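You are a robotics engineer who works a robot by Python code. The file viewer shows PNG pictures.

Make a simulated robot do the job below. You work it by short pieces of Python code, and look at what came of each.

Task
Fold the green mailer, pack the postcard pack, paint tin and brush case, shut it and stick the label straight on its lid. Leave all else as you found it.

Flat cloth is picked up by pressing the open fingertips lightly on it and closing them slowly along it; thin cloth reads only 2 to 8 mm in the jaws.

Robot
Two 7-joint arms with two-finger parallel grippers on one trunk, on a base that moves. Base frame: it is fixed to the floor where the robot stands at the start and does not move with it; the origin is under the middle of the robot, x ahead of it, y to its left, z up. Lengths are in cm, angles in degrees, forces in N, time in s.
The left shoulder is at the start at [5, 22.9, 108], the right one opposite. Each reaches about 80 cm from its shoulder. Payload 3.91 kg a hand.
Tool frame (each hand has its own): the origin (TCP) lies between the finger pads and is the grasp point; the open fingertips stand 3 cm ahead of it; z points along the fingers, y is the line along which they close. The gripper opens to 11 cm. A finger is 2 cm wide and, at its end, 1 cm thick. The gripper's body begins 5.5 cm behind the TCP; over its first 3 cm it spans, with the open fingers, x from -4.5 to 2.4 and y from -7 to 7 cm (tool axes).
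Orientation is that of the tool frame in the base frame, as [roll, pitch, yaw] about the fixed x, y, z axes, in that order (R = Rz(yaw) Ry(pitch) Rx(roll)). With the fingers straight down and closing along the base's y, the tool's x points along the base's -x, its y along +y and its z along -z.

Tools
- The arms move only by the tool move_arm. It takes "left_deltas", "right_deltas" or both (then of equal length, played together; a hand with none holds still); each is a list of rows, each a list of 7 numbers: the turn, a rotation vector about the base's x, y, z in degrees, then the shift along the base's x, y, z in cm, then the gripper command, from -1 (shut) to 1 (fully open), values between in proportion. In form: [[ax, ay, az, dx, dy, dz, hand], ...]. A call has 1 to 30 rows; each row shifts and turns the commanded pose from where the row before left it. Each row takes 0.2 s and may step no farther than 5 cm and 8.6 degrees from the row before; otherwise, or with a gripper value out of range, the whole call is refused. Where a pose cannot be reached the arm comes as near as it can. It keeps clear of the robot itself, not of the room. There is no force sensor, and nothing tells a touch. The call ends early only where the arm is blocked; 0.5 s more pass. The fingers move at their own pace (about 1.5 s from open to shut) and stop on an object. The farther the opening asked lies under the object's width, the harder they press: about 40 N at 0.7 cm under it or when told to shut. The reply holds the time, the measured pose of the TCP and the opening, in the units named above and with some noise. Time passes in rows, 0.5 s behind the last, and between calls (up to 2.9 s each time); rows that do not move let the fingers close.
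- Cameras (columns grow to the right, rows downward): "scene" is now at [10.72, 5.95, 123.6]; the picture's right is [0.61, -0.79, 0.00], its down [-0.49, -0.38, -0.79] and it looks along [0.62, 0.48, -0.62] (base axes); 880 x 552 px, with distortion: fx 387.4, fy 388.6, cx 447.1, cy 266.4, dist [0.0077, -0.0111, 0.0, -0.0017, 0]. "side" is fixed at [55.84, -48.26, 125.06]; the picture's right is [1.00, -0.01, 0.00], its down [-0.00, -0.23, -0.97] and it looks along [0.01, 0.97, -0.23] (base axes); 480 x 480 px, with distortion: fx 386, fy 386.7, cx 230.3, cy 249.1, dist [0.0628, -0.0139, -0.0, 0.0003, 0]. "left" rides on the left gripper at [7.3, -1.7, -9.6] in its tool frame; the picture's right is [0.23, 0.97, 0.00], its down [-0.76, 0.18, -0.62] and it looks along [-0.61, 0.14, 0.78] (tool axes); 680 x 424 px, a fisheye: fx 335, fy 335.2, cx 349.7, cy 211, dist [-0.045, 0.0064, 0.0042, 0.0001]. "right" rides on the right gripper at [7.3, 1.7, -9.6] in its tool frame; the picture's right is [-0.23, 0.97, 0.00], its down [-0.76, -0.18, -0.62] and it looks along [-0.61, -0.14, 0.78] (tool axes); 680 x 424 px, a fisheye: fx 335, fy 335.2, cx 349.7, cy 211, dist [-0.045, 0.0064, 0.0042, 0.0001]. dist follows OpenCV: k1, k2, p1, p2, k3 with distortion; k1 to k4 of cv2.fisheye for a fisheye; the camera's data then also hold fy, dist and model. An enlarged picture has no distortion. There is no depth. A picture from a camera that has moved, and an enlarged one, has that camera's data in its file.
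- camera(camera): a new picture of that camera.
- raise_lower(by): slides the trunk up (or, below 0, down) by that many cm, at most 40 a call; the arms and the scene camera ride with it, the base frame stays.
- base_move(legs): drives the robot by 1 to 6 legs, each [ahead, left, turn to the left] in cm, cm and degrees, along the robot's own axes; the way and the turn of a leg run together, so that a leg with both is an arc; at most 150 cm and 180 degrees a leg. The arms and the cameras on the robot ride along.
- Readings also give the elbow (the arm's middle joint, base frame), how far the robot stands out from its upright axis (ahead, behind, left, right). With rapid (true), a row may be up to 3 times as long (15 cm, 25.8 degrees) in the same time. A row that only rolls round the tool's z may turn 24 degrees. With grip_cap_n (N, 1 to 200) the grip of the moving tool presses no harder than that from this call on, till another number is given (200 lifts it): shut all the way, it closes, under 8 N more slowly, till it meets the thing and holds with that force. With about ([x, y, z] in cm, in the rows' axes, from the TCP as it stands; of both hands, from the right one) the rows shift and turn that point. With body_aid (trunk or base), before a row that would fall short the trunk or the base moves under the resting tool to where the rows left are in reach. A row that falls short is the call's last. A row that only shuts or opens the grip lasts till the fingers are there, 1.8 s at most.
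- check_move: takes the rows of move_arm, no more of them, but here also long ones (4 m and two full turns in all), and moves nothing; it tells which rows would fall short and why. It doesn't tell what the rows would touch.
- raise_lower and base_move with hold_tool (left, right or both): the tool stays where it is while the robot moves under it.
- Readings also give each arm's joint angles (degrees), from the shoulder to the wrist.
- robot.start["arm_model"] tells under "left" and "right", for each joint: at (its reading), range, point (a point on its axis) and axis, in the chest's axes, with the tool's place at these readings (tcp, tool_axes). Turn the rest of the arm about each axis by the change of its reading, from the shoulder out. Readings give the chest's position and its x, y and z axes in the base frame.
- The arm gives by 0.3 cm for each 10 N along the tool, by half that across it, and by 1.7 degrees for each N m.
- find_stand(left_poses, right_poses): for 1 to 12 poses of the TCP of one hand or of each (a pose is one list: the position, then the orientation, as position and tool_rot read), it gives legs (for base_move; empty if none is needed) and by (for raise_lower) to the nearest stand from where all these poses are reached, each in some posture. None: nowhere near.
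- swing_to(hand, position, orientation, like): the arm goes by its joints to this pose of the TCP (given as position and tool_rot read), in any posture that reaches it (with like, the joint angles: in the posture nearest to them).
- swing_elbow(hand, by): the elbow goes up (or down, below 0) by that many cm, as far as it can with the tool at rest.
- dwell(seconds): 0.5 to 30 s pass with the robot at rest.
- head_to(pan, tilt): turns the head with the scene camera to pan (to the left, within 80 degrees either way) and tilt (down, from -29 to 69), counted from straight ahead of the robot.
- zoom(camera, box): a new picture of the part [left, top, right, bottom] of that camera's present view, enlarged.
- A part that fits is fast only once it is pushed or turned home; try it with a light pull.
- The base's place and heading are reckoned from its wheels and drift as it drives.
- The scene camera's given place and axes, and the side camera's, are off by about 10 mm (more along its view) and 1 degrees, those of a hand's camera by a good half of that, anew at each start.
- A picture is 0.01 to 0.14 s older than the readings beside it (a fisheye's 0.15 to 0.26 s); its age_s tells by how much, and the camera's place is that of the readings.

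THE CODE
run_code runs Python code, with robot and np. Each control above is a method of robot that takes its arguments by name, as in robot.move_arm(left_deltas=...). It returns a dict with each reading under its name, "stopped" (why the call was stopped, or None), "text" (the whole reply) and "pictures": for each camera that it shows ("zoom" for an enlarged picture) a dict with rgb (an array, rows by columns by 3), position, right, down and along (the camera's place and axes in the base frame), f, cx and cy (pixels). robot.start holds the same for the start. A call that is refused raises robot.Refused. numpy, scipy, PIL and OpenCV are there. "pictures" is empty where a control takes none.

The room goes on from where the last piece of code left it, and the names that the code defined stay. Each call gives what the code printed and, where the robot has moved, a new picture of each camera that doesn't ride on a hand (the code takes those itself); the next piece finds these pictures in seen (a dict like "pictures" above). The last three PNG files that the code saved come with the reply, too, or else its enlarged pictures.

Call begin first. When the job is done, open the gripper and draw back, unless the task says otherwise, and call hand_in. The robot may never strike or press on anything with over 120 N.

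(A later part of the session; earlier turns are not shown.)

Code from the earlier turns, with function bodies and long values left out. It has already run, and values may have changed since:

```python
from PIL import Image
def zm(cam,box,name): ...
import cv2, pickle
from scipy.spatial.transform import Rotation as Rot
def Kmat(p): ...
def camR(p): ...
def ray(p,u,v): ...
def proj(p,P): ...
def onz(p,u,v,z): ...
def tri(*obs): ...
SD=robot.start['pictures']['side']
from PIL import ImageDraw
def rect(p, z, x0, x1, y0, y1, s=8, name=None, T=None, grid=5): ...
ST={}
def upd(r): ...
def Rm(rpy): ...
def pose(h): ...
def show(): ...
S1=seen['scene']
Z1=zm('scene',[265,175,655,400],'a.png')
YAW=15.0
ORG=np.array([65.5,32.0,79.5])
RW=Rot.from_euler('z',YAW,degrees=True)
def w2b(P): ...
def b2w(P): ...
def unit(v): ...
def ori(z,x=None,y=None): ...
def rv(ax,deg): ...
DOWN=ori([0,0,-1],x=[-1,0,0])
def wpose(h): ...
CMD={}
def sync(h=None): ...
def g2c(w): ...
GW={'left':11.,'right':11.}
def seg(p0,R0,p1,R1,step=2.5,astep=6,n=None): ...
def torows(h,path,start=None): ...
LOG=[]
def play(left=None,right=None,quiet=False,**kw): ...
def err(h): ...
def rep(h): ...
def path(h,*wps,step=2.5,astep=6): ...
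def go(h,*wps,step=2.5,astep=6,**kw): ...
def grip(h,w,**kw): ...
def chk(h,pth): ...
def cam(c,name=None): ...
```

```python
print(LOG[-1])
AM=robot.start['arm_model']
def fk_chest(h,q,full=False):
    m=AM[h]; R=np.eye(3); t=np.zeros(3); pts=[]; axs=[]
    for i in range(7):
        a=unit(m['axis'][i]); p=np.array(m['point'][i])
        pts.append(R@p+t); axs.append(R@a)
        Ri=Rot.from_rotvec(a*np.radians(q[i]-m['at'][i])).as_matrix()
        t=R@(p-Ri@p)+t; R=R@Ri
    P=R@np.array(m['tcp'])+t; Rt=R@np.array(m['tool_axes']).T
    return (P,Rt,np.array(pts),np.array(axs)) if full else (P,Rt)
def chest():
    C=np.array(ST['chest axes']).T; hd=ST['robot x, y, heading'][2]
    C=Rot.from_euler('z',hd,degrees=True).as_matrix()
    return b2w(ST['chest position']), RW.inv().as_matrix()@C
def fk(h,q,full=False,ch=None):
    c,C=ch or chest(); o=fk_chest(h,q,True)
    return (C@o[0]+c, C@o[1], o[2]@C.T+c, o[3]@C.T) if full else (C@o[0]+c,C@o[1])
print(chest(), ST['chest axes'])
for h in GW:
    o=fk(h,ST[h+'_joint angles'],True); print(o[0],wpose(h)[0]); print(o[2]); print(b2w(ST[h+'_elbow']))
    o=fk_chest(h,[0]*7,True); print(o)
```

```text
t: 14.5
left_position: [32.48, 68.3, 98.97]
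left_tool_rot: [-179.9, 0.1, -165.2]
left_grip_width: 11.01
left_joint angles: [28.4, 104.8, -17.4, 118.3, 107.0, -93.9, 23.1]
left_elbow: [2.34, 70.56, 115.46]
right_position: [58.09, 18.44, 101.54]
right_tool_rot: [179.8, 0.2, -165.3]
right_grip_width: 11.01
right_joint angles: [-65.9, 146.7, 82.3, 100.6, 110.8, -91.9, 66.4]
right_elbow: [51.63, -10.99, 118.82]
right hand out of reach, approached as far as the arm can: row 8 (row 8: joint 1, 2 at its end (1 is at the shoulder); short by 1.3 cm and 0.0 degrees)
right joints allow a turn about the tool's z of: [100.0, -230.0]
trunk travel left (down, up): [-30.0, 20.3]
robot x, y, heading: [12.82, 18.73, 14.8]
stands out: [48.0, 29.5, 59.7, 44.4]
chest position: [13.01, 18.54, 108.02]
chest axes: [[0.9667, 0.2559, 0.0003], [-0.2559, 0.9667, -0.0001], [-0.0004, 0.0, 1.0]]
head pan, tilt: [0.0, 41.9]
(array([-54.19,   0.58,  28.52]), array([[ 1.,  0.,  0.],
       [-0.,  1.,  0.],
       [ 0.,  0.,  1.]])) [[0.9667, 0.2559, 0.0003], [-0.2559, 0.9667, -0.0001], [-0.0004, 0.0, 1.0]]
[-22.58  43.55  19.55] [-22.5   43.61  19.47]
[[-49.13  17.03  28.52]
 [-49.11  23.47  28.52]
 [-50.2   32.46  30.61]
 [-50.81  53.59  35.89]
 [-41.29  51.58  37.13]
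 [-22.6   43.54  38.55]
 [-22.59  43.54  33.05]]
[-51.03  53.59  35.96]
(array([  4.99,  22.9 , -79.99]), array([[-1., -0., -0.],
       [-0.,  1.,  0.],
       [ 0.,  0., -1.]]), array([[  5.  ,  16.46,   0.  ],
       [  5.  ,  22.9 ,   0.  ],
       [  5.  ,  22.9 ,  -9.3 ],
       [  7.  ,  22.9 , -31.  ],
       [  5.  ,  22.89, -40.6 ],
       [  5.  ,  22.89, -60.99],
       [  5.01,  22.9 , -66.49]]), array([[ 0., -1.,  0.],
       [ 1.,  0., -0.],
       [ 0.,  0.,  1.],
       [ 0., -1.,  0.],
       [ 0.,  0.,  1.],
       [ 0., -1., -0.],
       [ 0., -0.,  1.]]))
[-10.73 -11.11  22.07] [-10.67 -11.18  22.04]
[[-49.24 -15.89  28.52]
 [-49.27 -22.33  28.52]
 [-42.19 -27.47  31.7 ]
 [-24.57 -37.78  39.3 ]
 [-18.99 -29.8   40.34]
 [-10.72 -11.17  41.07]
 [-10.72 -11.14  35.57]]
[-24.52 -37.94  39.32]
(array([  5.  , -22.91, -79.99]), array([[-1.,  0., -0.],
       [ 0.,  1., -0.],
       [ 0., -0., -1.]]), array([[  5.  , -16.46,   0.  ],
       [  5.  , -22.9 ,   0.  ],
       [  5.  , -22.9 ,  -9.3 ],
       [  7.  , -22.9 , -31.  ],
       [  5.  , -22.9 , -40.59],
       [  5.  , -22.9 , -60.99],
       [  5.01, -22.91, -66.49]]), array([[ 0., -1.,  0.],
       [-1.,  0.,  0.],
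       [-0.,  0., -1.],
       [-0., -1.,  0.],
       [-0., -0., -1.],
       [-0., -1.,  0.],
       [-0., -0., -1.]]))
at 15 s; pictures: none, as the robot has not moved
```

```python
LIM=np.array(AM['left']['range'])
def _rod(a,t):
    K=np.array([[0,-a[2],a[1]],[a[2],0,-a[0]],[-a[1],a[0],0]]); return np.eye(3)+np.sin(t)*K+(1-np.cos(t))*K@K
_AX={h:[unit(a) for a in AM[h]['axis']] for h in AM}
def fk_chest(h,q,full=False):
    m=AM[h]; R=np.eye(3); t=np.zeros(3); pts=[]; axs=[]
    for i in range(7):
        a=_AX[h][i]; p=np.array(m['point'][i])
        pts.append(R@p+t); axs.append(R@a)
        Ri=_rod(a,np.radians(q[i]-m['at'][i]))
        t=R@(p-Ri@p)+t; R=R@Ri
    P=R@np.array(m['tcp'])+t; Rt=R@np.array(m['tool_axes']).T
    return (P,Rt,np.array(pts),np.array(axs)) if full else (P,Rt)
QN=np.array([30,45,-20,80,0,0,0.])
def ik(h,p,R,q0,ch=None,it=60,null=0.0):
    ch=ch or chest(); q=np.array(q0,float); Rt=R.as_matrix()
    for k in range(it):
        P,Rc,pts,axs=fk(h,q,True,ch)
        e=np.r_[np.array(p)-P,20*Rot.from_matrix(Rt@Rc.T).as_rotvec()]
        if np.linalg.norm(e)<0.02 and (null==0 or k>it*0.6): break
        J=np.r_[np.cross(axs,P-pts).T,20*axs.T]
        Ji=J.T@np.linalg.inv(J@J.T+0.5*np.eye(6))
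        dq=Ji@e
        if null and k<it*0.6:
            mid=LIM.mean(1); hr=(LIM[:,1]-LIM[:,0])/2; g=-((q-mid)/hr)**5
            dq+=null*(np.eye(7)-Ji@J)@g
        dq=np.degrees(dq); dq*=min(1,20/max(np.abs(dq).max(),1e-9))
        q=np.clip(q+dq,LIM[:,0]+1,LIM[:,1]-1)
    return q,float(np.linalg.norm(e))
def margin(q): return float(np.min(np.minimum(q-LIM[:,0],LIM[:,1]-q)))
def iks(h,p,R,n=14,ch=None,seed=0):
    rng=np.random.default_rng(seed); out=[]
    for i in range(n):
        q0=np.array([rng.uniform(0,90),rng.uniform(10,80),rng.uniform(-80,30),rng.uniform(50,120),rng.uniform(-140,140),rng.uniform(-90,90),rng.uniform(-140,140)])
        q,e=ik(h,p,R,q0,ch,null=0.5)
        if e<0.1 and not any(np.abs(q-o[1]).max()<15 for o in out): out.append((margin(q),q,fk(h,q,True,ch)[2][3]))
    out.sort(key=lambda o:-o[0]); return out
def swing(h,p,R,like=None):
    a=dict(hand=h,position=[float(x) for x in w2b(p)],orientation=[float(x) for x in (RW*R).as_euler('xyz',degrees=True)])
    if like is not None: a['like']=[float(x) for x in like]
    r=upd(robot.swing_to(**a)); LOG.append(r['text']); CMD[h]=(np.array(p,float),R)
    if r['stopped']: print('STOPPED',r['stopped']); sync(h)
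    rep(h)
r=upd(robot.raise_lower(by=10)); sync(); show()
for h,p in(('right',[-10,-12,22]),('left',[-10,15,22]),('right',[-10,0,3]),('left',[-10,0,3])):
    print(h,p)
    for o in iks(h,p,DOWN): print('  ',round(o[0]),o[1].round(),o[2].round())
```

```text
left [32.45, 68.2, 108.93] [-179.9, 0.0, -165.3] w 11.01 q [28.4, 104.9, -17.6, 118.4, 107.0, -93.7, 23.1] elb [2.13, 70.45, 125.57]
right [58.1, 18.55, 111.35] [179.8, 0.0, -165.2] w 11.01 q [-66.5, 146.6, 82.9, 100.7, 110.3, -92.2, 66.6] elb [51.53, -10.54, 128.74]
t 16.8 base [12.82, 18.74, 14.8] chest [13.02, 18.61, 117.96] stopped None
right [-10, -12, 22]
   30 [ 101.   36.  -99.  104.  -82.   85. -113.] [-23. -39.  43.]
   28 [ 99.  36. -96. 104.  97. -87.  68.] [-23. -39.  42.]
left [-10, 15, 22]
   29 [ 101.   39.  -99.  106.  -82.   86. -114.] [-24.  41.  43.]
   28 [ 99.  39. -96. 106.  96. -87.  66.] [-24.  42.  42.]
right [-10, 0, 3]
   35 [  76.   12. -102.   84. -103.   74. -106.] [-20. -27.  31.]
   34 [ 69.  13. -92.  84.  70. -81.  72.] [-21. -28.  27.]
   20 [ 53.  11. -71.  84.  53. -95.  65.] [-24. -26.  20.]
left [-10, 0, 3]
   34 [  76.   11. -102.   82. -102.   74. -105.] [-19.  27.  31.]
   34 [ 69.  12. -92.  82.  70. -81.  73.] [-20.  28.  27.]
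   20 [ 54.   9. -72.  82.  53. -95.  66.] [-24.  27.  21.]
at 17 s; pictures: scene, side
```

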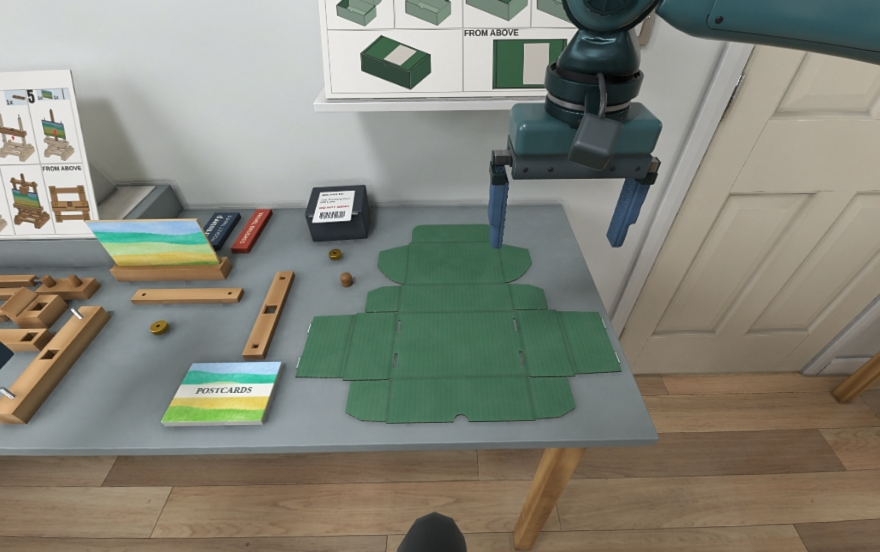

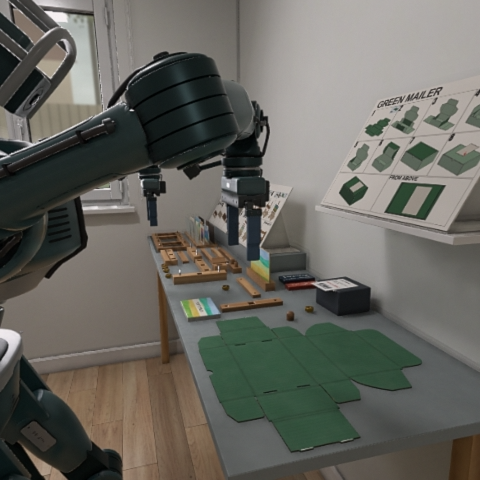

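```python
QD=[85,38,-85,108,85,-90,62]
swing('right',[-15,-20,27],DOWN,like=QD)
swing('left',[-15,22,27],DOWN,like=QD)
```

```text
right p [-15.07 -20.    26.99] err [-0.07 -0.   -0.01] rot err [0.  0.  0.1] w 11.01 q [91.7, 52.7, -77.6, 117.4, 97.4, -101.7, 65.3]
left p [-14.92  22.01  27.12] err [0.08 0.01 0.12] rot err [0.  0.  0.1] w 11.01 q [88.3, 54.7, -76.3, 118.6, 95.0, -101.2, 64.5]
at 25 s; pictures: scene, side
```

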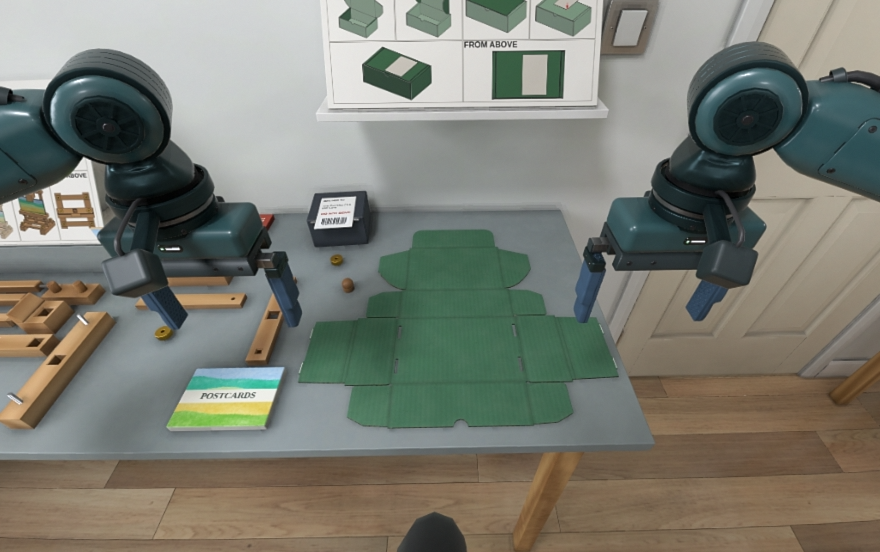

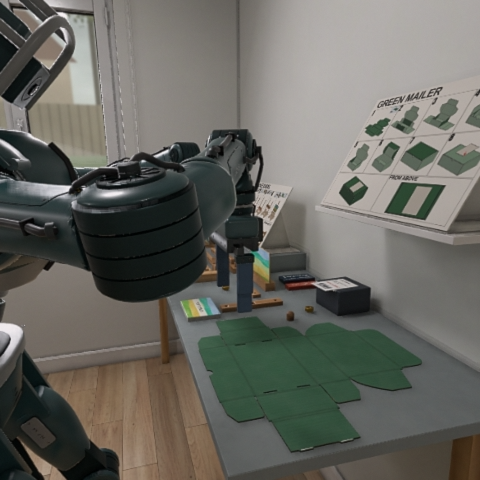

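```python
VIEWS=[]
def snap(c):
    robot.dwell(seconds=0.5)
    p=cam(c); p['cam']=c; VIEWS.append(p); return p
def yawR(a,R=DOWN): return rv([0,0,1],a)*R
def tiltF(a,R=DOWN): return rv([0,1,0],-a)*R   # fingers lean to point ahead
snap('scene')
for p,R in [([-8,-10,20],tiltF(10)),([-3,-3,14],yawR(30,tiltF(15))),([-3,-3,14],yawR(70)),([0,-8,12],yawR(-30,tiltF(15))),([-6,-2,8],tiltF(10))]:
    go('right',(p,R),step=4); snap('right')
go('right',([-15,-25,22],DOWN),step=4)
for p,R in [([-8,10,20],tiltF(10)),([-3,3,14],yawR(-30,tiltF(15))),([-3,3,14],yawR(-70)),([0,8,12],yawR(30,tiltF(15))),([-6,2,8],tiltF(10))]:
    go('left',(p,R),step=4); snap('left')
go('left',([-15,25,22],DOWN),step=4)
snap('scene')
def mont(ims,name,cols=2,scale=1):
    ims=[np.array(i) for i in ims]; h=max(i.shape[0] for i in ims); w=max(i.shape[1] for i in ims)
    rows=(len(ims)+cols-1)//cols; M=np.zeros((rows*h,cols*w,3),np.uint8)
    for k,i in enumerate(ims): M[k//cols*h:k//cols*h+i.shape[0],k%cols*w:k%cols*w+i.shape[1]]=i[...,:3]
    I=Image.fromarray(M)
    if scale!=1: I=I.resize((int(I.width*scale),int(I.height*scale)),Image.LANCZOS)
    I.save(name)
mont([v['rgb'] for v in VIEWS if v['cam']=='right'],'a.png')
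mont([v['rgb'] for v in VIEWS if v['cam']=='left'],'b.png')
```

```text
right p [-8.05 -9.96 20.1 ] err [-0.05  0.04  0.1 ] rot err [-0.2   0.2  -0.03] w 11.01 q [83.0, 33.3, -82.0, 105.9, 76.1, -92.6, 71.1]
right p [-2.98 -3.01 13.95] err [ 0.02 -0.01 -0.05] rot err [ 0.18 -0.12  0.33] w 11.01 q [78.4, 22.7, -86.8, 90.9, 70.0, -76.9, 38.7]
right p [-3.02 -2.96 13.93] err [-0.02  0.04 -0.07] rot err [-0.07 -0.19  0.2 ] w 11.01 q [81.4, 14.6, -89.4, 76.3, 82.1, -86.7, -8.6]
right p [ 0.03 -8.02 11.95] err [ 0.03 -0.02 -0.05] rot err [ 0.17 -0.1   0.05] w 11.01 q [76.6, 19.9, -87.1, 81.8, 62.7, -87.0, 92.5]
right p [-6.08 -1.86  8.  ] err [-0.08  0.14  0.  ] rot err [ 0.  -0.1  0.2] w 11.01 q [72.9, 17.3, -89.6, 88.8, 64.1, -82.0, 72.8]
right p [-15.17 -25.42  21.89] err [-0.17 -0.42 -0.11] rot err [ 0.1 -0.1  0.3] w 11.01 q [84.9, 62.8, -78.8, 119.3, 91.2, -96.8, 55.9]
left p [-7.84  9.98 20.21] err [ 0.16 -0.02  0.21] rot err [0.3  0.2  0.25] w 11.01 q [84.9, 31.4, -83.0, 105.0, 77.5, -92.8, 72.8]
left p [-2.98  3.12 14.03] err [0.02 0.12 0.03] rot err [ 0.32  0.16 -0.15] w 11.01 q [79.5, 21.0, -87.4, 89.6, 70.7, -77.4, 39.6]
left p [-3.    3.09 14.17] err [-0.    0.09  0.17] rot err [ 0.07 -0.19  0.  ] w 11.01 q [83.4, 13.4, -90.0, 75.5, 83.9, -86.9, -7.7]
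left p [-0.18  8.12 12.  ] err [-0.18  0.12  0.  ] rot err [0.12 0.18 0.15] w 11.01 q [77.9, 18.4, -87.8, 81.0, 64.0, -87.7, 93.7]
left p [-6.02  2.1   7.87] err [-0.02  0.1  -0.13] rot err [ 0.3   0.2  -0.15] w 11.01 q [74.9, 15.8, -91.6, 87.8, 66.0, -81.3, 74.3]
left p [-15.26  24.95  21.87] err [-0.26 -0.05 -0.13] rot err [-0.  -0.3 -0.1] w 11.01 q [85.5, 61.0, -80.0, 120.1, 91.0, -96.0, 59.1]
at 56 s; pictures: scene, side, a.png, b.png
```

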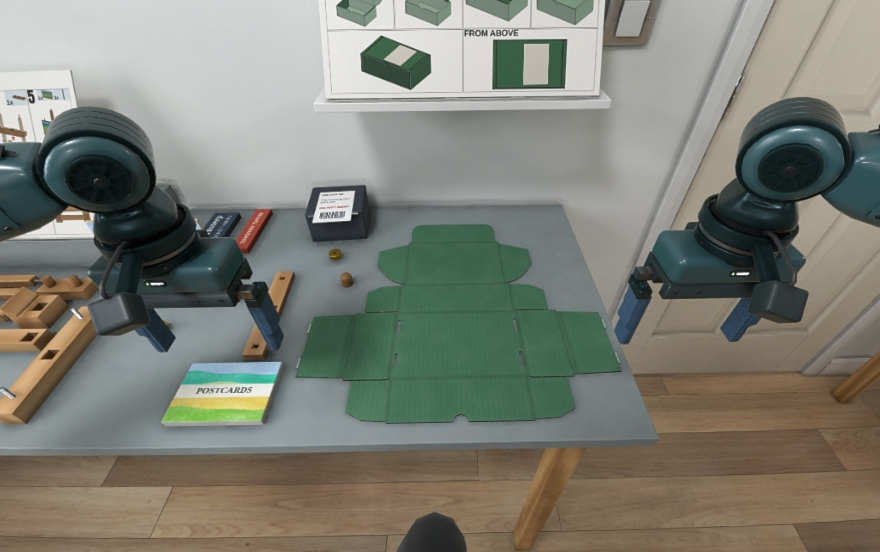

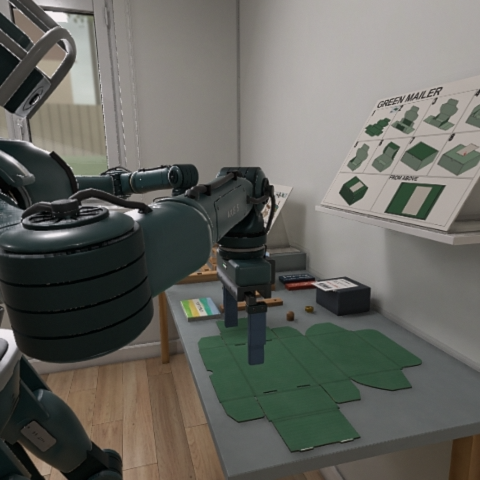

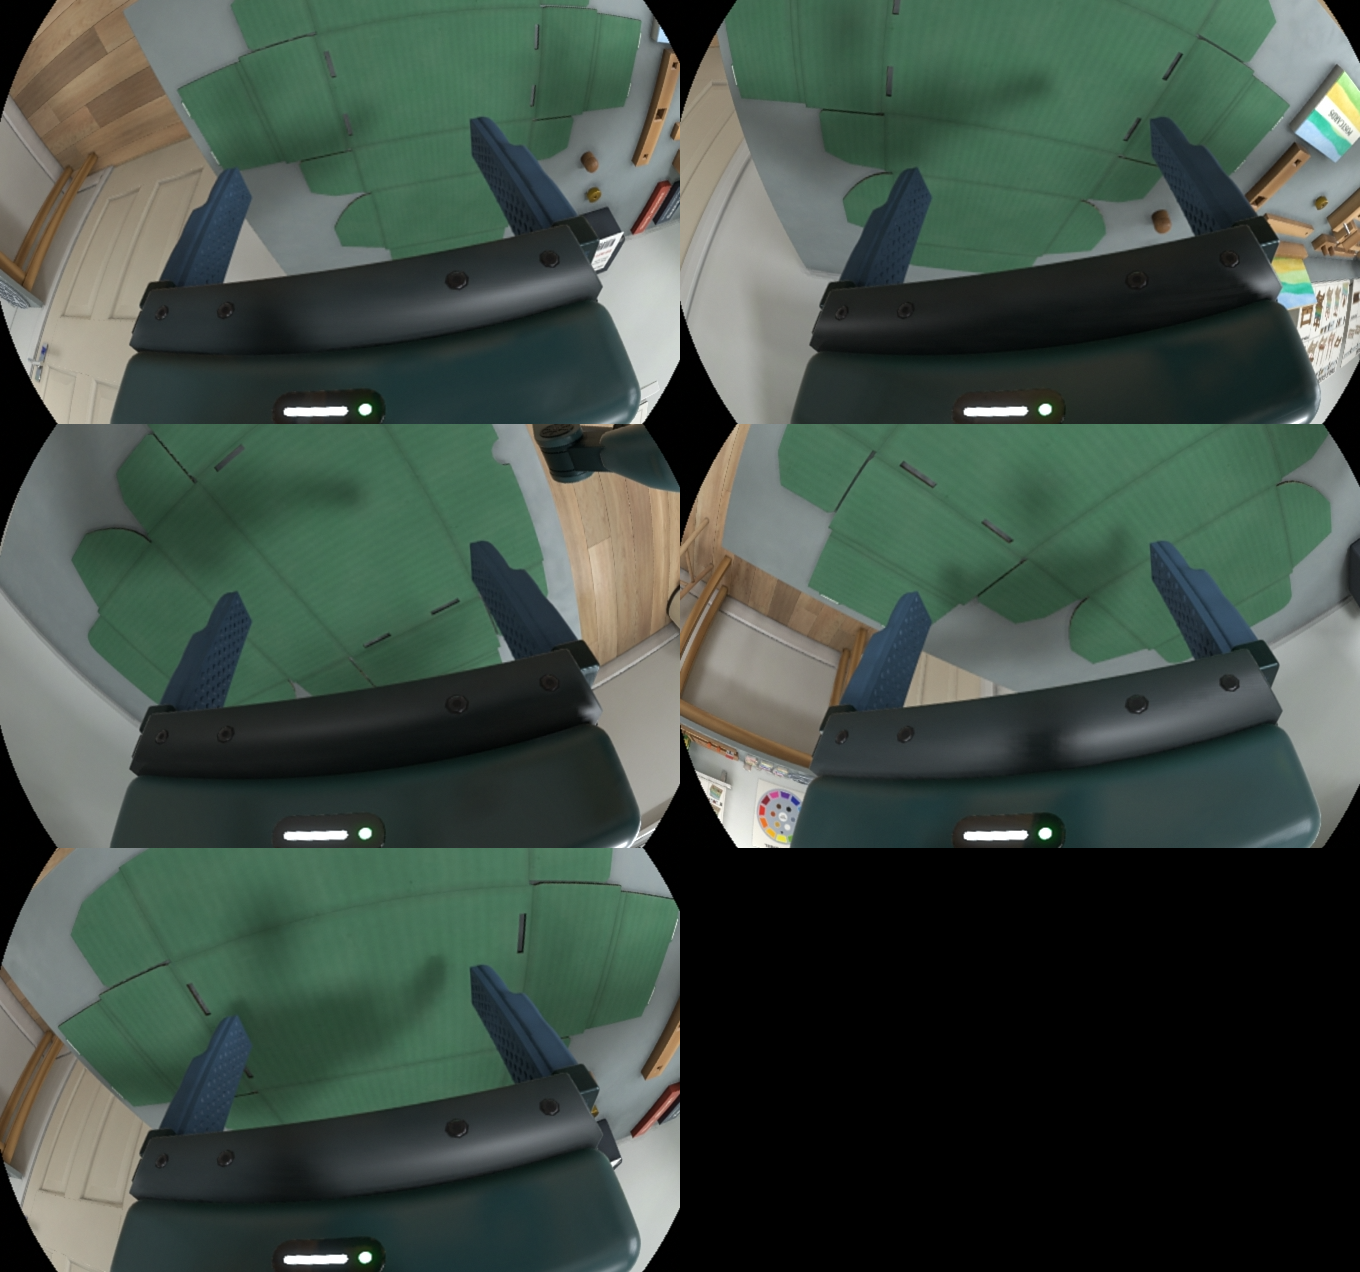

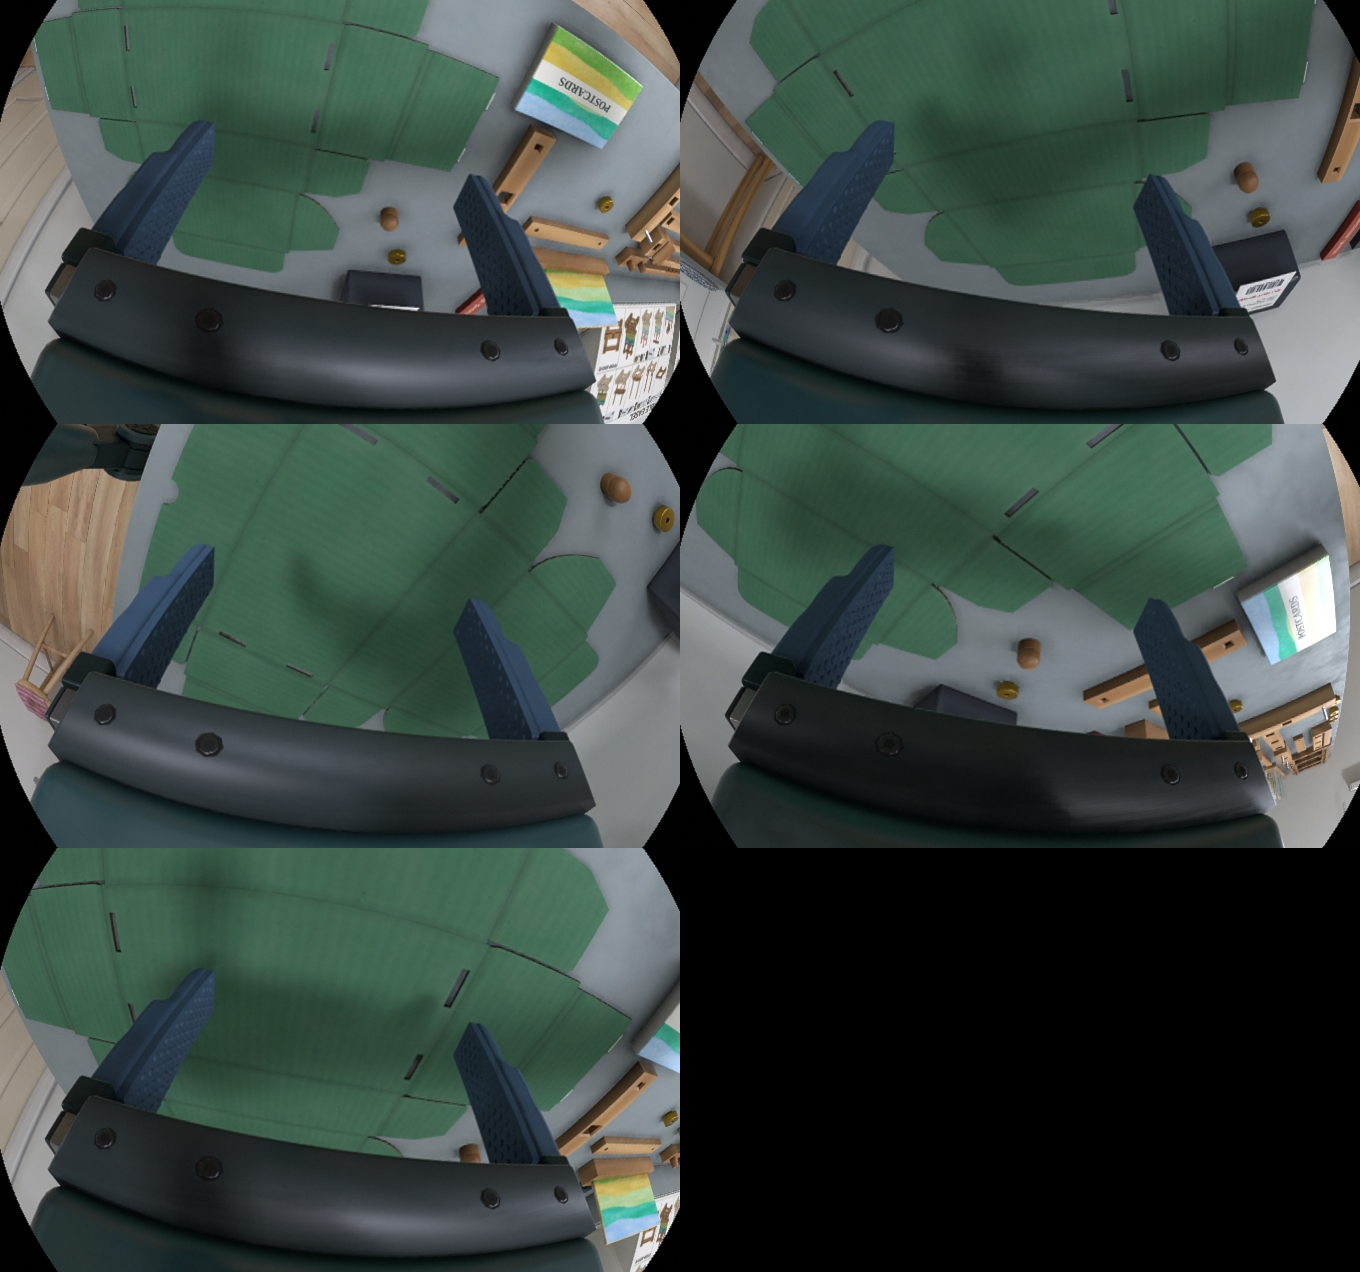

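```python
from scipy.optimize import least_squares
CAL={c:np.zeros(6) for c in('left','right','scene','side')}
def fix(p,c=None,cal=None):
    # picture with corrected pose, expressed in W frame
    c=c or p['cam']; k=CAL[c] if cal is None else cal
    R=camR(p); pos=np.array(p['position'])+R@k[3:]; R=R@Rot.from_rotvec(np.radians(k[:3])).as_matrix()
    R=RW.inv().as_matrix()@R
    q=dict(p); q.update(position=b2w(pos),right=R[:,0],down=R[:,1],along=R[:,2]); return q
S1['cam']='scene'; SD['cam']='side'
ALLV=VIEWS+[S1,SD]
s=10; X0,X1,Y0,Y1=-20,42,-32,32
def rimg(p,z): return np.array(rect(fix(p),z,X0,X1,Y0,Y1,s=s,grid=0))
def feat(im):
    f=im.astype(np.float32); g=(f[...,1]-0.5*(f[...,0]+f[...,2]))/(f.sum(2)/3+10)
    return cv2.GaussianBlur(g,(0,0),1.0)
def px2w(u,v,z): return np.array([X1-(v+.5)/s,Y1-(u+.5)/s,z])
ref=rimg(VIEWS[0],0); fr=feat(ref)
pts=cv2.goodFeaturesToTrack(fr,80,0.03,14,blockSize=9)[:,0]
I=Image.fromarray(ref); d=ImageDraw.Draw(I)
for i,(u,v) in enumerate(pts): d.ellipse([u-3,v-3,u+3,v+3],outline='red'); d.text((u+3,v),str(i))
I.save('a.png')
mont([rimg(p,0) for p in VIEWS[1:7]],'b.png',cols=3,scale=0.7)
```

```text
at 56 s; pictures: a.png, b.png
```

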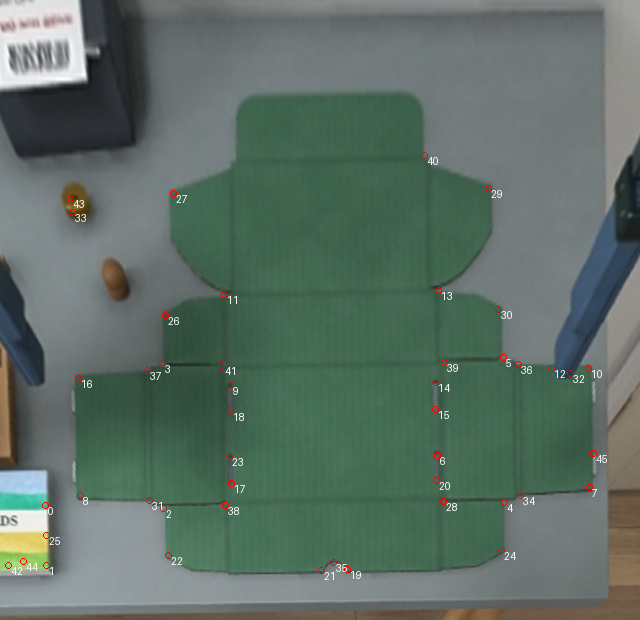

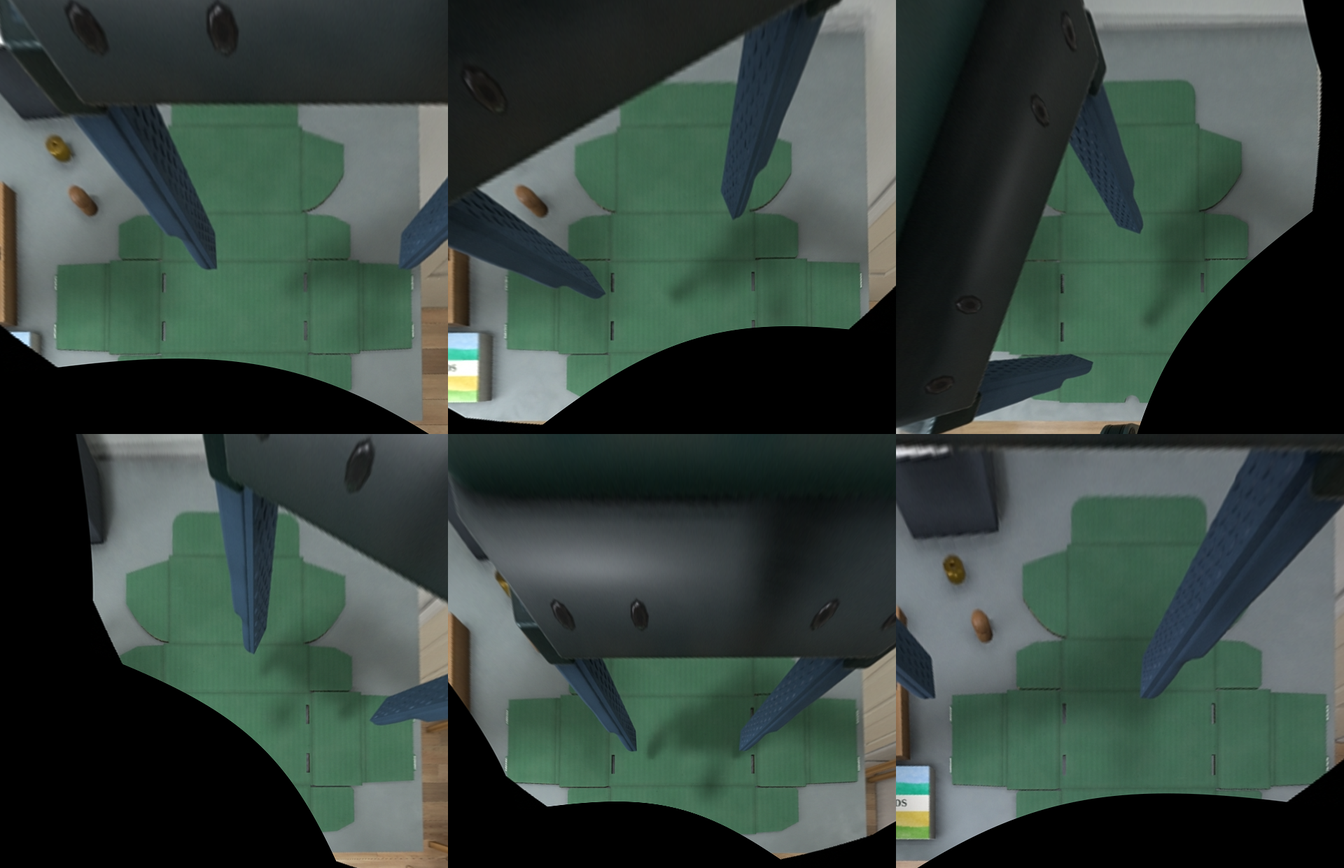

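```python
refV=VIEWS[-1]
fpx=[(77,375),(77,497),(165,365),(165,505),(165,316),(190,298),(165,557),(190,571),(171,193),(171,240),(234,163),(241,97),(420,96),(428,160),(492,188),(492,235),(436,291),(226,294),(501,309),(478,293),(503,360),(504,501),(504,553),(480,567),(594,367),(594,490),(333,564),(231,398),(232,470),(436,396),(437,467)]
FP=np.array([px2w(u,v,0) for u,v in fpx])
refpx=proj(fix(VIEWS[0]),FP)
FP=np.array([onz(fix(VIEWS[0]),*uv,0) for uv in refpx])
Z0=0.
def patch(p,c,z,half,s=12):
    n=int(half*s); g=np.arange(-n,n+1)/s; X,Y=np.meshgrid(c[0]-g,c[1]-g,indexing='ij')
    uv=proj(p,np.stack([X.ravel(),Y.ravel(),np.full(X.size,z)],1)).astype(np.float32)
    return cv2.remap(p['rgb'],uv[:,0].reshape(X.shape),uv[:,1].reshape(X.shape),cv2.INTER_LINEAR)
def match(fa,fb):
    m=cv2.matchTemplate(fb,fa,cv2.TM_CCOEFF_NORMED); _,v,_,(u,w)=cv2.minMaxLoc(m)
    if u in(0,m.shape[1]-1) or w in(0,m.shape[0]-1): return 0,0,0
    du=0.5*(m[w,u-1]-m[w,u+1])/(m[w,u-1]-2*m[w,u]+m[w,u+1]); dw=0.5*(m[w-1,u]-m[w+1,u])/(m[w-1,u]-2*m[w,u]+m[w+1,u])
    return v,w+dw-(m.shape[0]-1)/2,u+du-(m.shape[1]-1)/2
for it,srch in enumerate([2.5,1.0,0.7]):
    OBS=[]
    for j,c in enumerate(FP):
        fa=feat(patch(fix(refV),c,Z0,1.8))
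        for i,V in enumerate(ALLV):
            q=fix(V); v,a,b=match(fa,feat(patch(q,c,Z0,1.8+srch)))
            if v>(0.85 if j<27 else 0.75): OBS.append((i,j,proj(q,[c[0]-a/12,c[1]-b/12,Z0])[0]))
    cams=['left','right','scene','side']
    def res(x):
        out=[]; P=np.c_[x[25:25+2*len(FP)].reshape(-1,2),np.full(len(FP),x[24])]; dv=x[25+2*len(FP):].reshape(-1,6)
        for i,V in enumerate(ALLV):
            o=[e for e in OBS if e[0]==i]
            if not o: continue
            k=cams.index(V['cam']); q=fix(V,cal=x[6*k:6*k+6]+dv[i])
            out.append(((proj(q,P[[e[1] for e in o]])-np.array([e[2] for e in o]))/0.7).ravel())
        out.append(x[:24]/np.array(([0.6]*3+[0.6]*3)*2+([1]*6)*2))
        out.append((dv/np.array([0.12]*3+[0.06]*3)).ravel())
        return np.concatenate(out)
    x0=np.r_[np.concatenate([CAL[c] for c in cams]),Z0,FP[:,:2].ravel(),np.zeros(6*len(ALLV))]
    so=least_squares(res,x0,loss='soft_l1',max_nfev=30); x=so.x
    for k,c in enumerate(cams): CAL[c]=x[6*k:6*k+6]
    Z0=x[24]; FP=np.c_[x[25:25+2*len(FP)].reshape(-1,2),np.full(len(FP),Z0)]
    print(len(OBS),[sum(e[0]==i for e in OBS) for i in range(len(ALLV))],'med',np.median(np.abs(so.fun))*0.7,'Z0',Z0,CAL)
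```

```text
323 [31, 21, 25, 14, 23, 14, 23, 21, 21, 20, 19, 31, 31, 29] med 0.18594425883678412 Z0 0.32744438393604486 {'left': array([ 0.02,  0.19,  0.09,  0.33, -0.2 ,  0.76]), 'right': array([-0.92,  0.15,  0.08, -0.21, -0.02, -0.78]), 'scene': array([-0.47,  0.09,  0.63,  0.43, -0.33, -0.07]), 'side': array([-0.03, -0.51,  0.7 ,  0.2 ,  0.73, -0.13])}
295 [31, 21, 19, 12, 21, 12, 21, 19, 17, 17, 14, 31, 31, 29] med 0.12270443174604687 Z0 0.6413677908153914 {'left': array([-0.11,  0.21,  0.02,  0.36, -0.08,  0.58]), 'right': array([-0.86,  0.08, -0.04, -0.1 ,  0.22, -1.02]), 'scene': array([-0.48,  0.09,  0.57,  0.4 , -0.54, -0.26]), 'side': array([-0.04, -0.58,  0.66,  0.25,  0.41, -0.16])}
294 [31, 21, 19, 12, 21, 12, 21, 19, 16, 17, 14, 31, 31, 29] med 0.12456547511249029 Z0 0.6417439456718339 {'left': array([-0.11,  0.18,  0.02,  0.37, -0.07,  0.59]), 'right': array([-0.85,  0.05, -0.03, -0.08,  0.22, -1.02]), 'scene': array([-0.47,  0.11,  0.58,  0.37, -0.53, -0.27]), 'side': array([-0.02, -0.58,  0.65,  0.25,  0.45, -0.18])}
at 56 s; pictures: none, as the robot has not moved
```

```python
def fix(p,c=None,cal=None):
    c=c or p['cam']; k=CAL[c] if cal is None else cal
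    R0=p.get('R0',camR(p)); pos=np.array(p['position'])+R0@k[3:]
    R=R0@Rot.from_rotvec(np.radians(k[:3])).as_matrix()@R0.T@camR(p)
    R=RW.inv().as_matrix()@R
    q=dict(p); q.update(position=b2w(pos),right=R[:,0],down=R[:,1],along=R[:,2]); return q
def C(c,name=None):
    p=cam(c,name); p['cam']=c; return fix(p)
def Zm(c,box,name=None):
    p=robot.zoom(camera=c,box=[int(b) for b in box])['pictures']['zoom']; p['cam']=c
    if c in('left','right'): p['R0']=camR(cam(c))
    if name: Image.fromarray(p['rgb']).save(name)
    return fix(p)
Z1['cam']='scene'
rect(fix(Z1),Z0,-17,36,-29,27,s=20,name='a.png',grid=2)
print(FP)
```

```text
[[  4.07  23.75   0.64]
 [ -7.99  23.9    0.64]
 [  5.02  14.96   0.64]
 [ -8.77  15.07   0.64]
 [  9.85  14.9    0.64]
 [ 11.53  12.48   0.64]
 [-14.    15.15   0.64]
 [-15.46  12.56   0.64]
 [ 21.99  14.17   0.64]
 [ 17.49  14.22   0.64]
 [ 24.97   7.83   0.64]
 [ 31.19   7.2    0.64]
 [ 30.94 -10.57   0.64]
 [ 24.62 -11.46   0.64]
 [ 21.78 -17.75   0.64]
 [ 17.26 -17.68   0.64]
 [ 11.91 -12.31   0.64]
 [ 12.     8.85   0.64]
 [ 10.04 -18.45   0.64]
 [ 11.54 -16.24   0.64]
 [  5.   -18.68   0.64]
 [ -8.75 -18.58   0.64]
 [-13.88 -18.56   0.64]
 [-15.27 -16.23   0.64]
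 [  4.13 -27.56   0.64]
 [ -7.77 -27.4    0.64]
 [-14.93  -1.55   0.64]
 [  1.7    8.28   0.64]
 [ -5.32   8.27   0.64]
 [  1.55 -11.94   0.64]
 [ -5.35 -12.05   0.64]]
at 56 s; pictures: a.png
```

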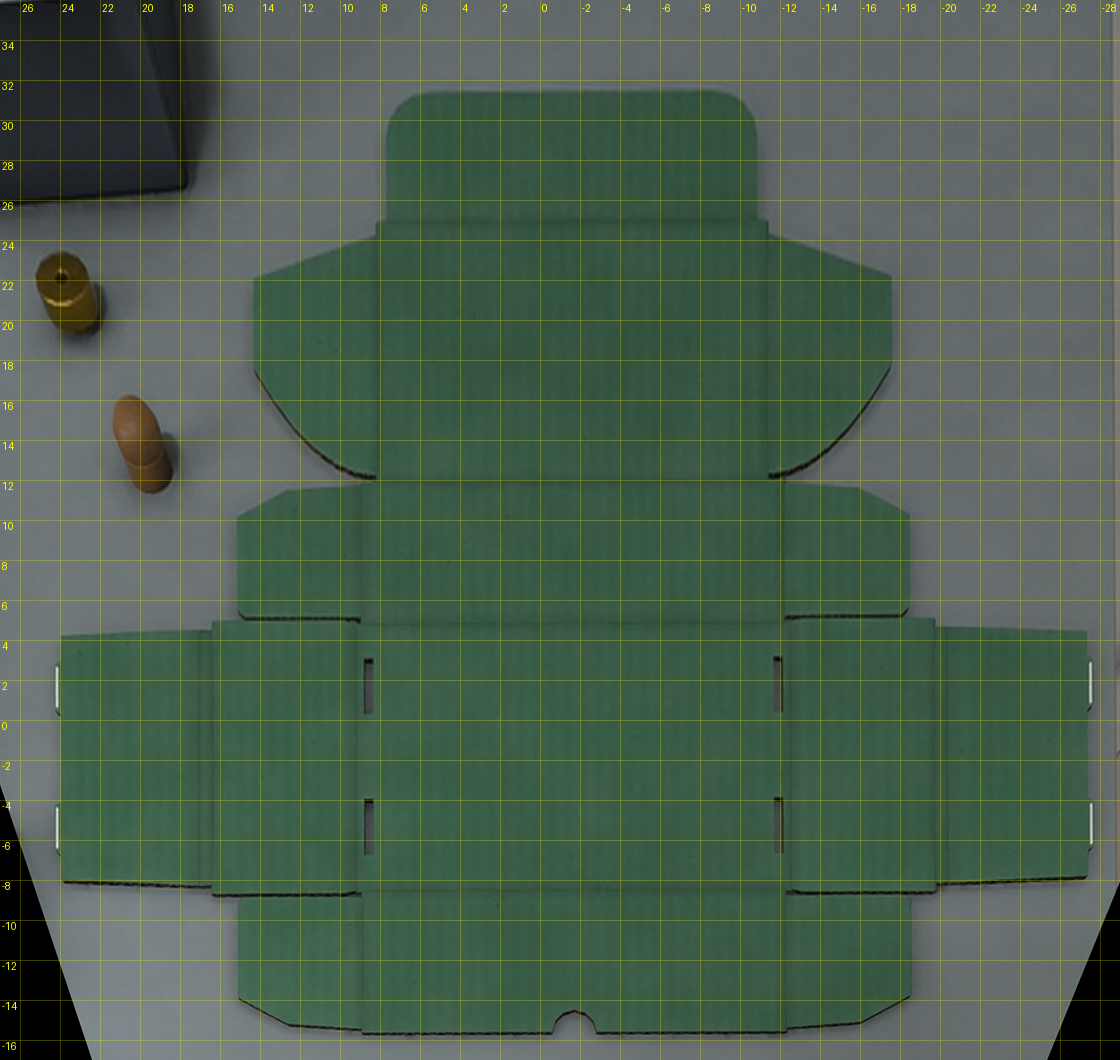

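```python
def rectplane(p,O,A,B,a0,a1,b0,b1,s=25,name=None,grid=1):
    # image: columns along A, rows along B (down)
    W=int((a1-a0)*s);H=int((b1-b0)*s); a=a0+(np.arange(W)+.5)/s; b=b0+(np.arange(H)+.5)/s
    aa,bb=np.meshgrid(a,b); P=np.array(O)+aa.reshape(-1,1)*np.array(A)+bb.reshape(-1,1)*np.array(B)
    uv=proj(p,P).astype(np.float32); im=cv2.remap(p['rgb'],uv[:,0].reshape(H,W),uv[:,1].reshape(H,W),cv2.INTER_CUBIC)
    im=(255*(im/255.)**0.65).astype(np.uint8)
    I=Image.fromarray(im); d=ImageDraw.Draw(I,'RGBA')
    for x in np.arange(np.ceil(a0/grid)*grid,a1,grid): d.line([((x-a0)*s,0),((x-a0)*s,H)],fill=(255,255,0,70)); d.text(((x-a0)*s+1,1),'%g'%x,fill=(255,0,0,255))
    for x in np.arange(np.ceil(b0/grid)*grid,b1,grid): d.line([(0,(x-b0)*s),(W,(x-b0)*s)],fill=(255,255,0,70)); d.text((1,(x-b0)*s),'%g'%x,fill=(255,0,0,255))
    if name: I.save(name)
    return I
def zoomat(c,P,half,name=None):
    p=C(c); uv=proj(p,P)[0]; H,W=p['rgb'].shape[:2]
    hx=half; hy=half*H/W
    u=np.clip(uv[0],hx,W-hx); v=np.clip(uv[1],hy,H-hy)
    return Zm(c,[u-hx,v-hy,u+hx,v+hy],name)
Rr=tiltF(35)
go('right',([-8,-2,24],Rr),step=4); grip('right',4)
p,R=wpose('right'); M=R.as_matrix()
z=zoomat('scene',p-3*M[:,2],190)
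rectplane(z,p+M[:,0]*1,-M[:,1],M[:,2],-9,9,-12,5,s=45,name='a.png')
Rr2=Rr*rv([0,0,1],-90)
go('right',([-8,-2,24],Rr2),step=4)
p,R=wpose('right'); M=R.as_matrix(); print(M)
z=zoomat('scene',p-7*M[:,2],260)
rectplane(z,p,M[:,0],M[:,2],-9,12,-22,5,s=35,name='b.png')
```

```text
right p [-8.04 -2.02 24.03] err [-0.04 -0.02  0.03] rot err [ 0.  -0.3  0.2] w 11.01 q [87.5, 21.5, -85.7, 114.2, 54.0, -94.7, 89.5]
right p [-8.02 -2.04 24.04] err [-0.02 -0.04  0.04] rot err [ 0.  -0.4  0.2] w 4.02 q [87.5, 21.6, -85.7, 114.3, 53.9, -94.7, 89.5]
right p [-7.89 -2.02 23.85] err [ 0.11 -0.02 -0.15] rot err [-0.2 -0.   0.1] w 4.02 q [101.9, 21.0, -99.6, 113.9, 62.8, -83.3, 6.2]
[[ 0.   -0.82  0.57]
 [-1.   -0.   -0.  ]
 [ 0.   -0.57 -0.82]]
at 63 s; pictures: scene, side, a.png, b.png
```

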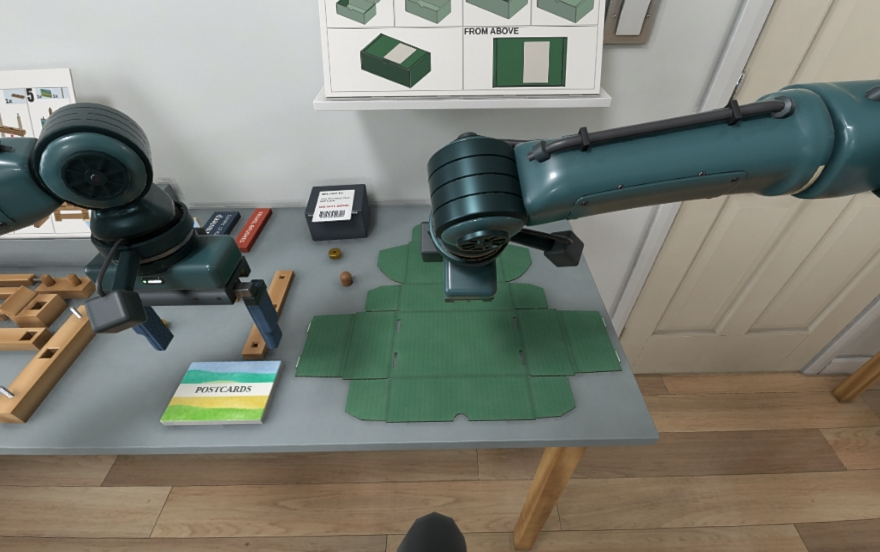

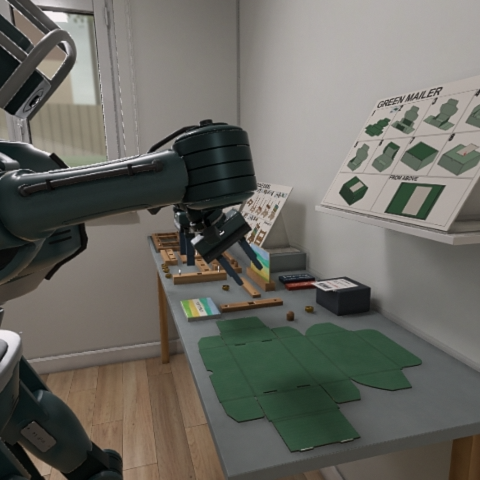

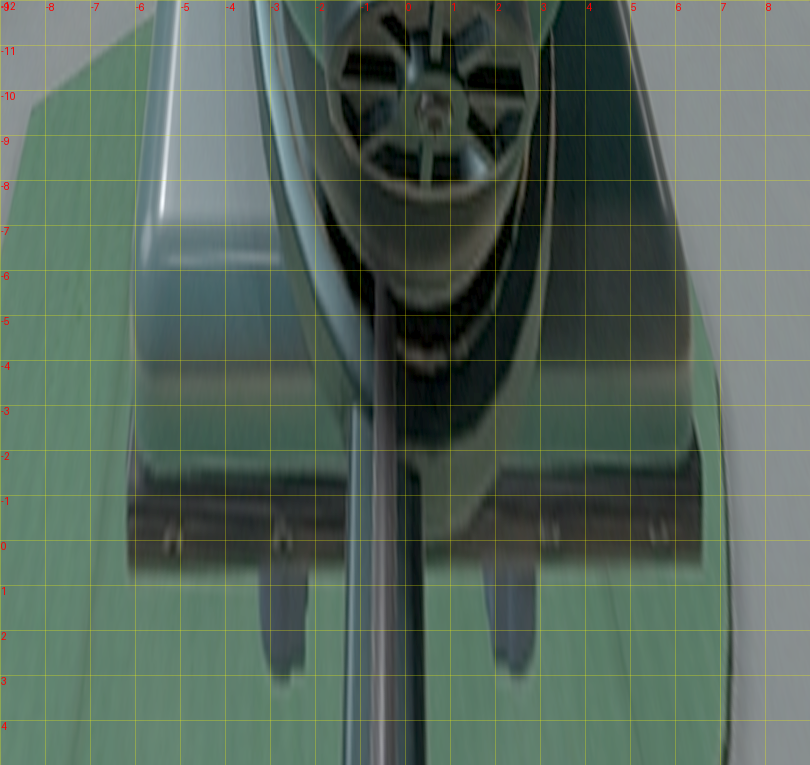

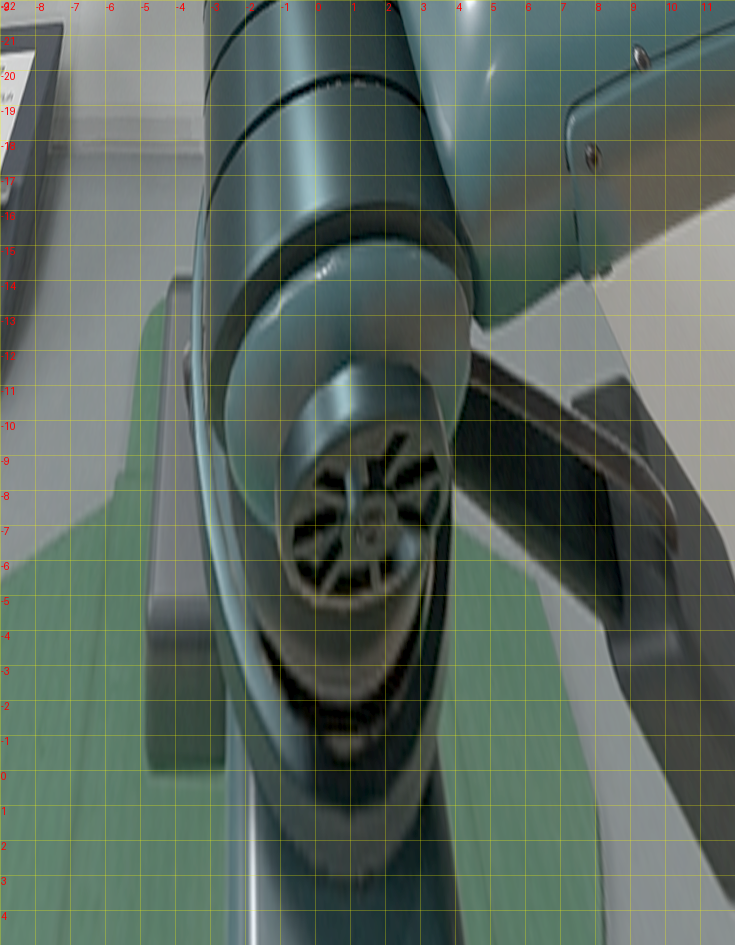

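```python
cs=C('scene')['position']; print(cs)
P=np.array([-12,0,26.]); v=unit(cs-P)
Ra=ori([0,1,0],x=[v[0],0,v[2]])
go('right',(P,Ra),step=4)
p,R=wpose('right'); M=R.as_matrix()
z=zoomat('scene',p-3*M[:,2],130)
rectplane(z,p+M[:,0]*0,M[:,2],M[:,1],-14,5,-8,8,s=50,name='a.png')
Rb=Ra*rv([0,0,1],-90)
print(chk('right',path('right',(P,Rb))))
go('right',(P,Rb),step=4)
p,R=wpose('right'); M=R.as_matrix(); print(M)
z=zoomat('scene',p-8*M[:,2],200)
rectplane(z,p,M[:,2],M[:,0],-26,5,-9,13,s=35,name='b.png')
```

```text
[-41.59   0.21  53.83]
right p [-12.03  -0.04  25.76] err [-0.03 -0.04 -0.24] rot err [ 0.    0.16 -0.3 ] w 4.02 q [47.8, 43.1, -59.6, 107.4, 141.2, -36.3, 55.9]
every row is in reach
right p [-11.96  -0.01  26.07] err [ 0.04 -0.01  0.07] rot err [-0.14 -0.14 -0.15] w 4.02 q [35.0, 34.8, -41.7, 107.0, 122.1, -46.6, -21.6]
[[-0.68 -0.73  0.  ]
 [-0.    0.    1.  ]
 [-0.73  0.68 -0.  ]]
at 72 s; pictures: scene, side, a.png, b.png
```

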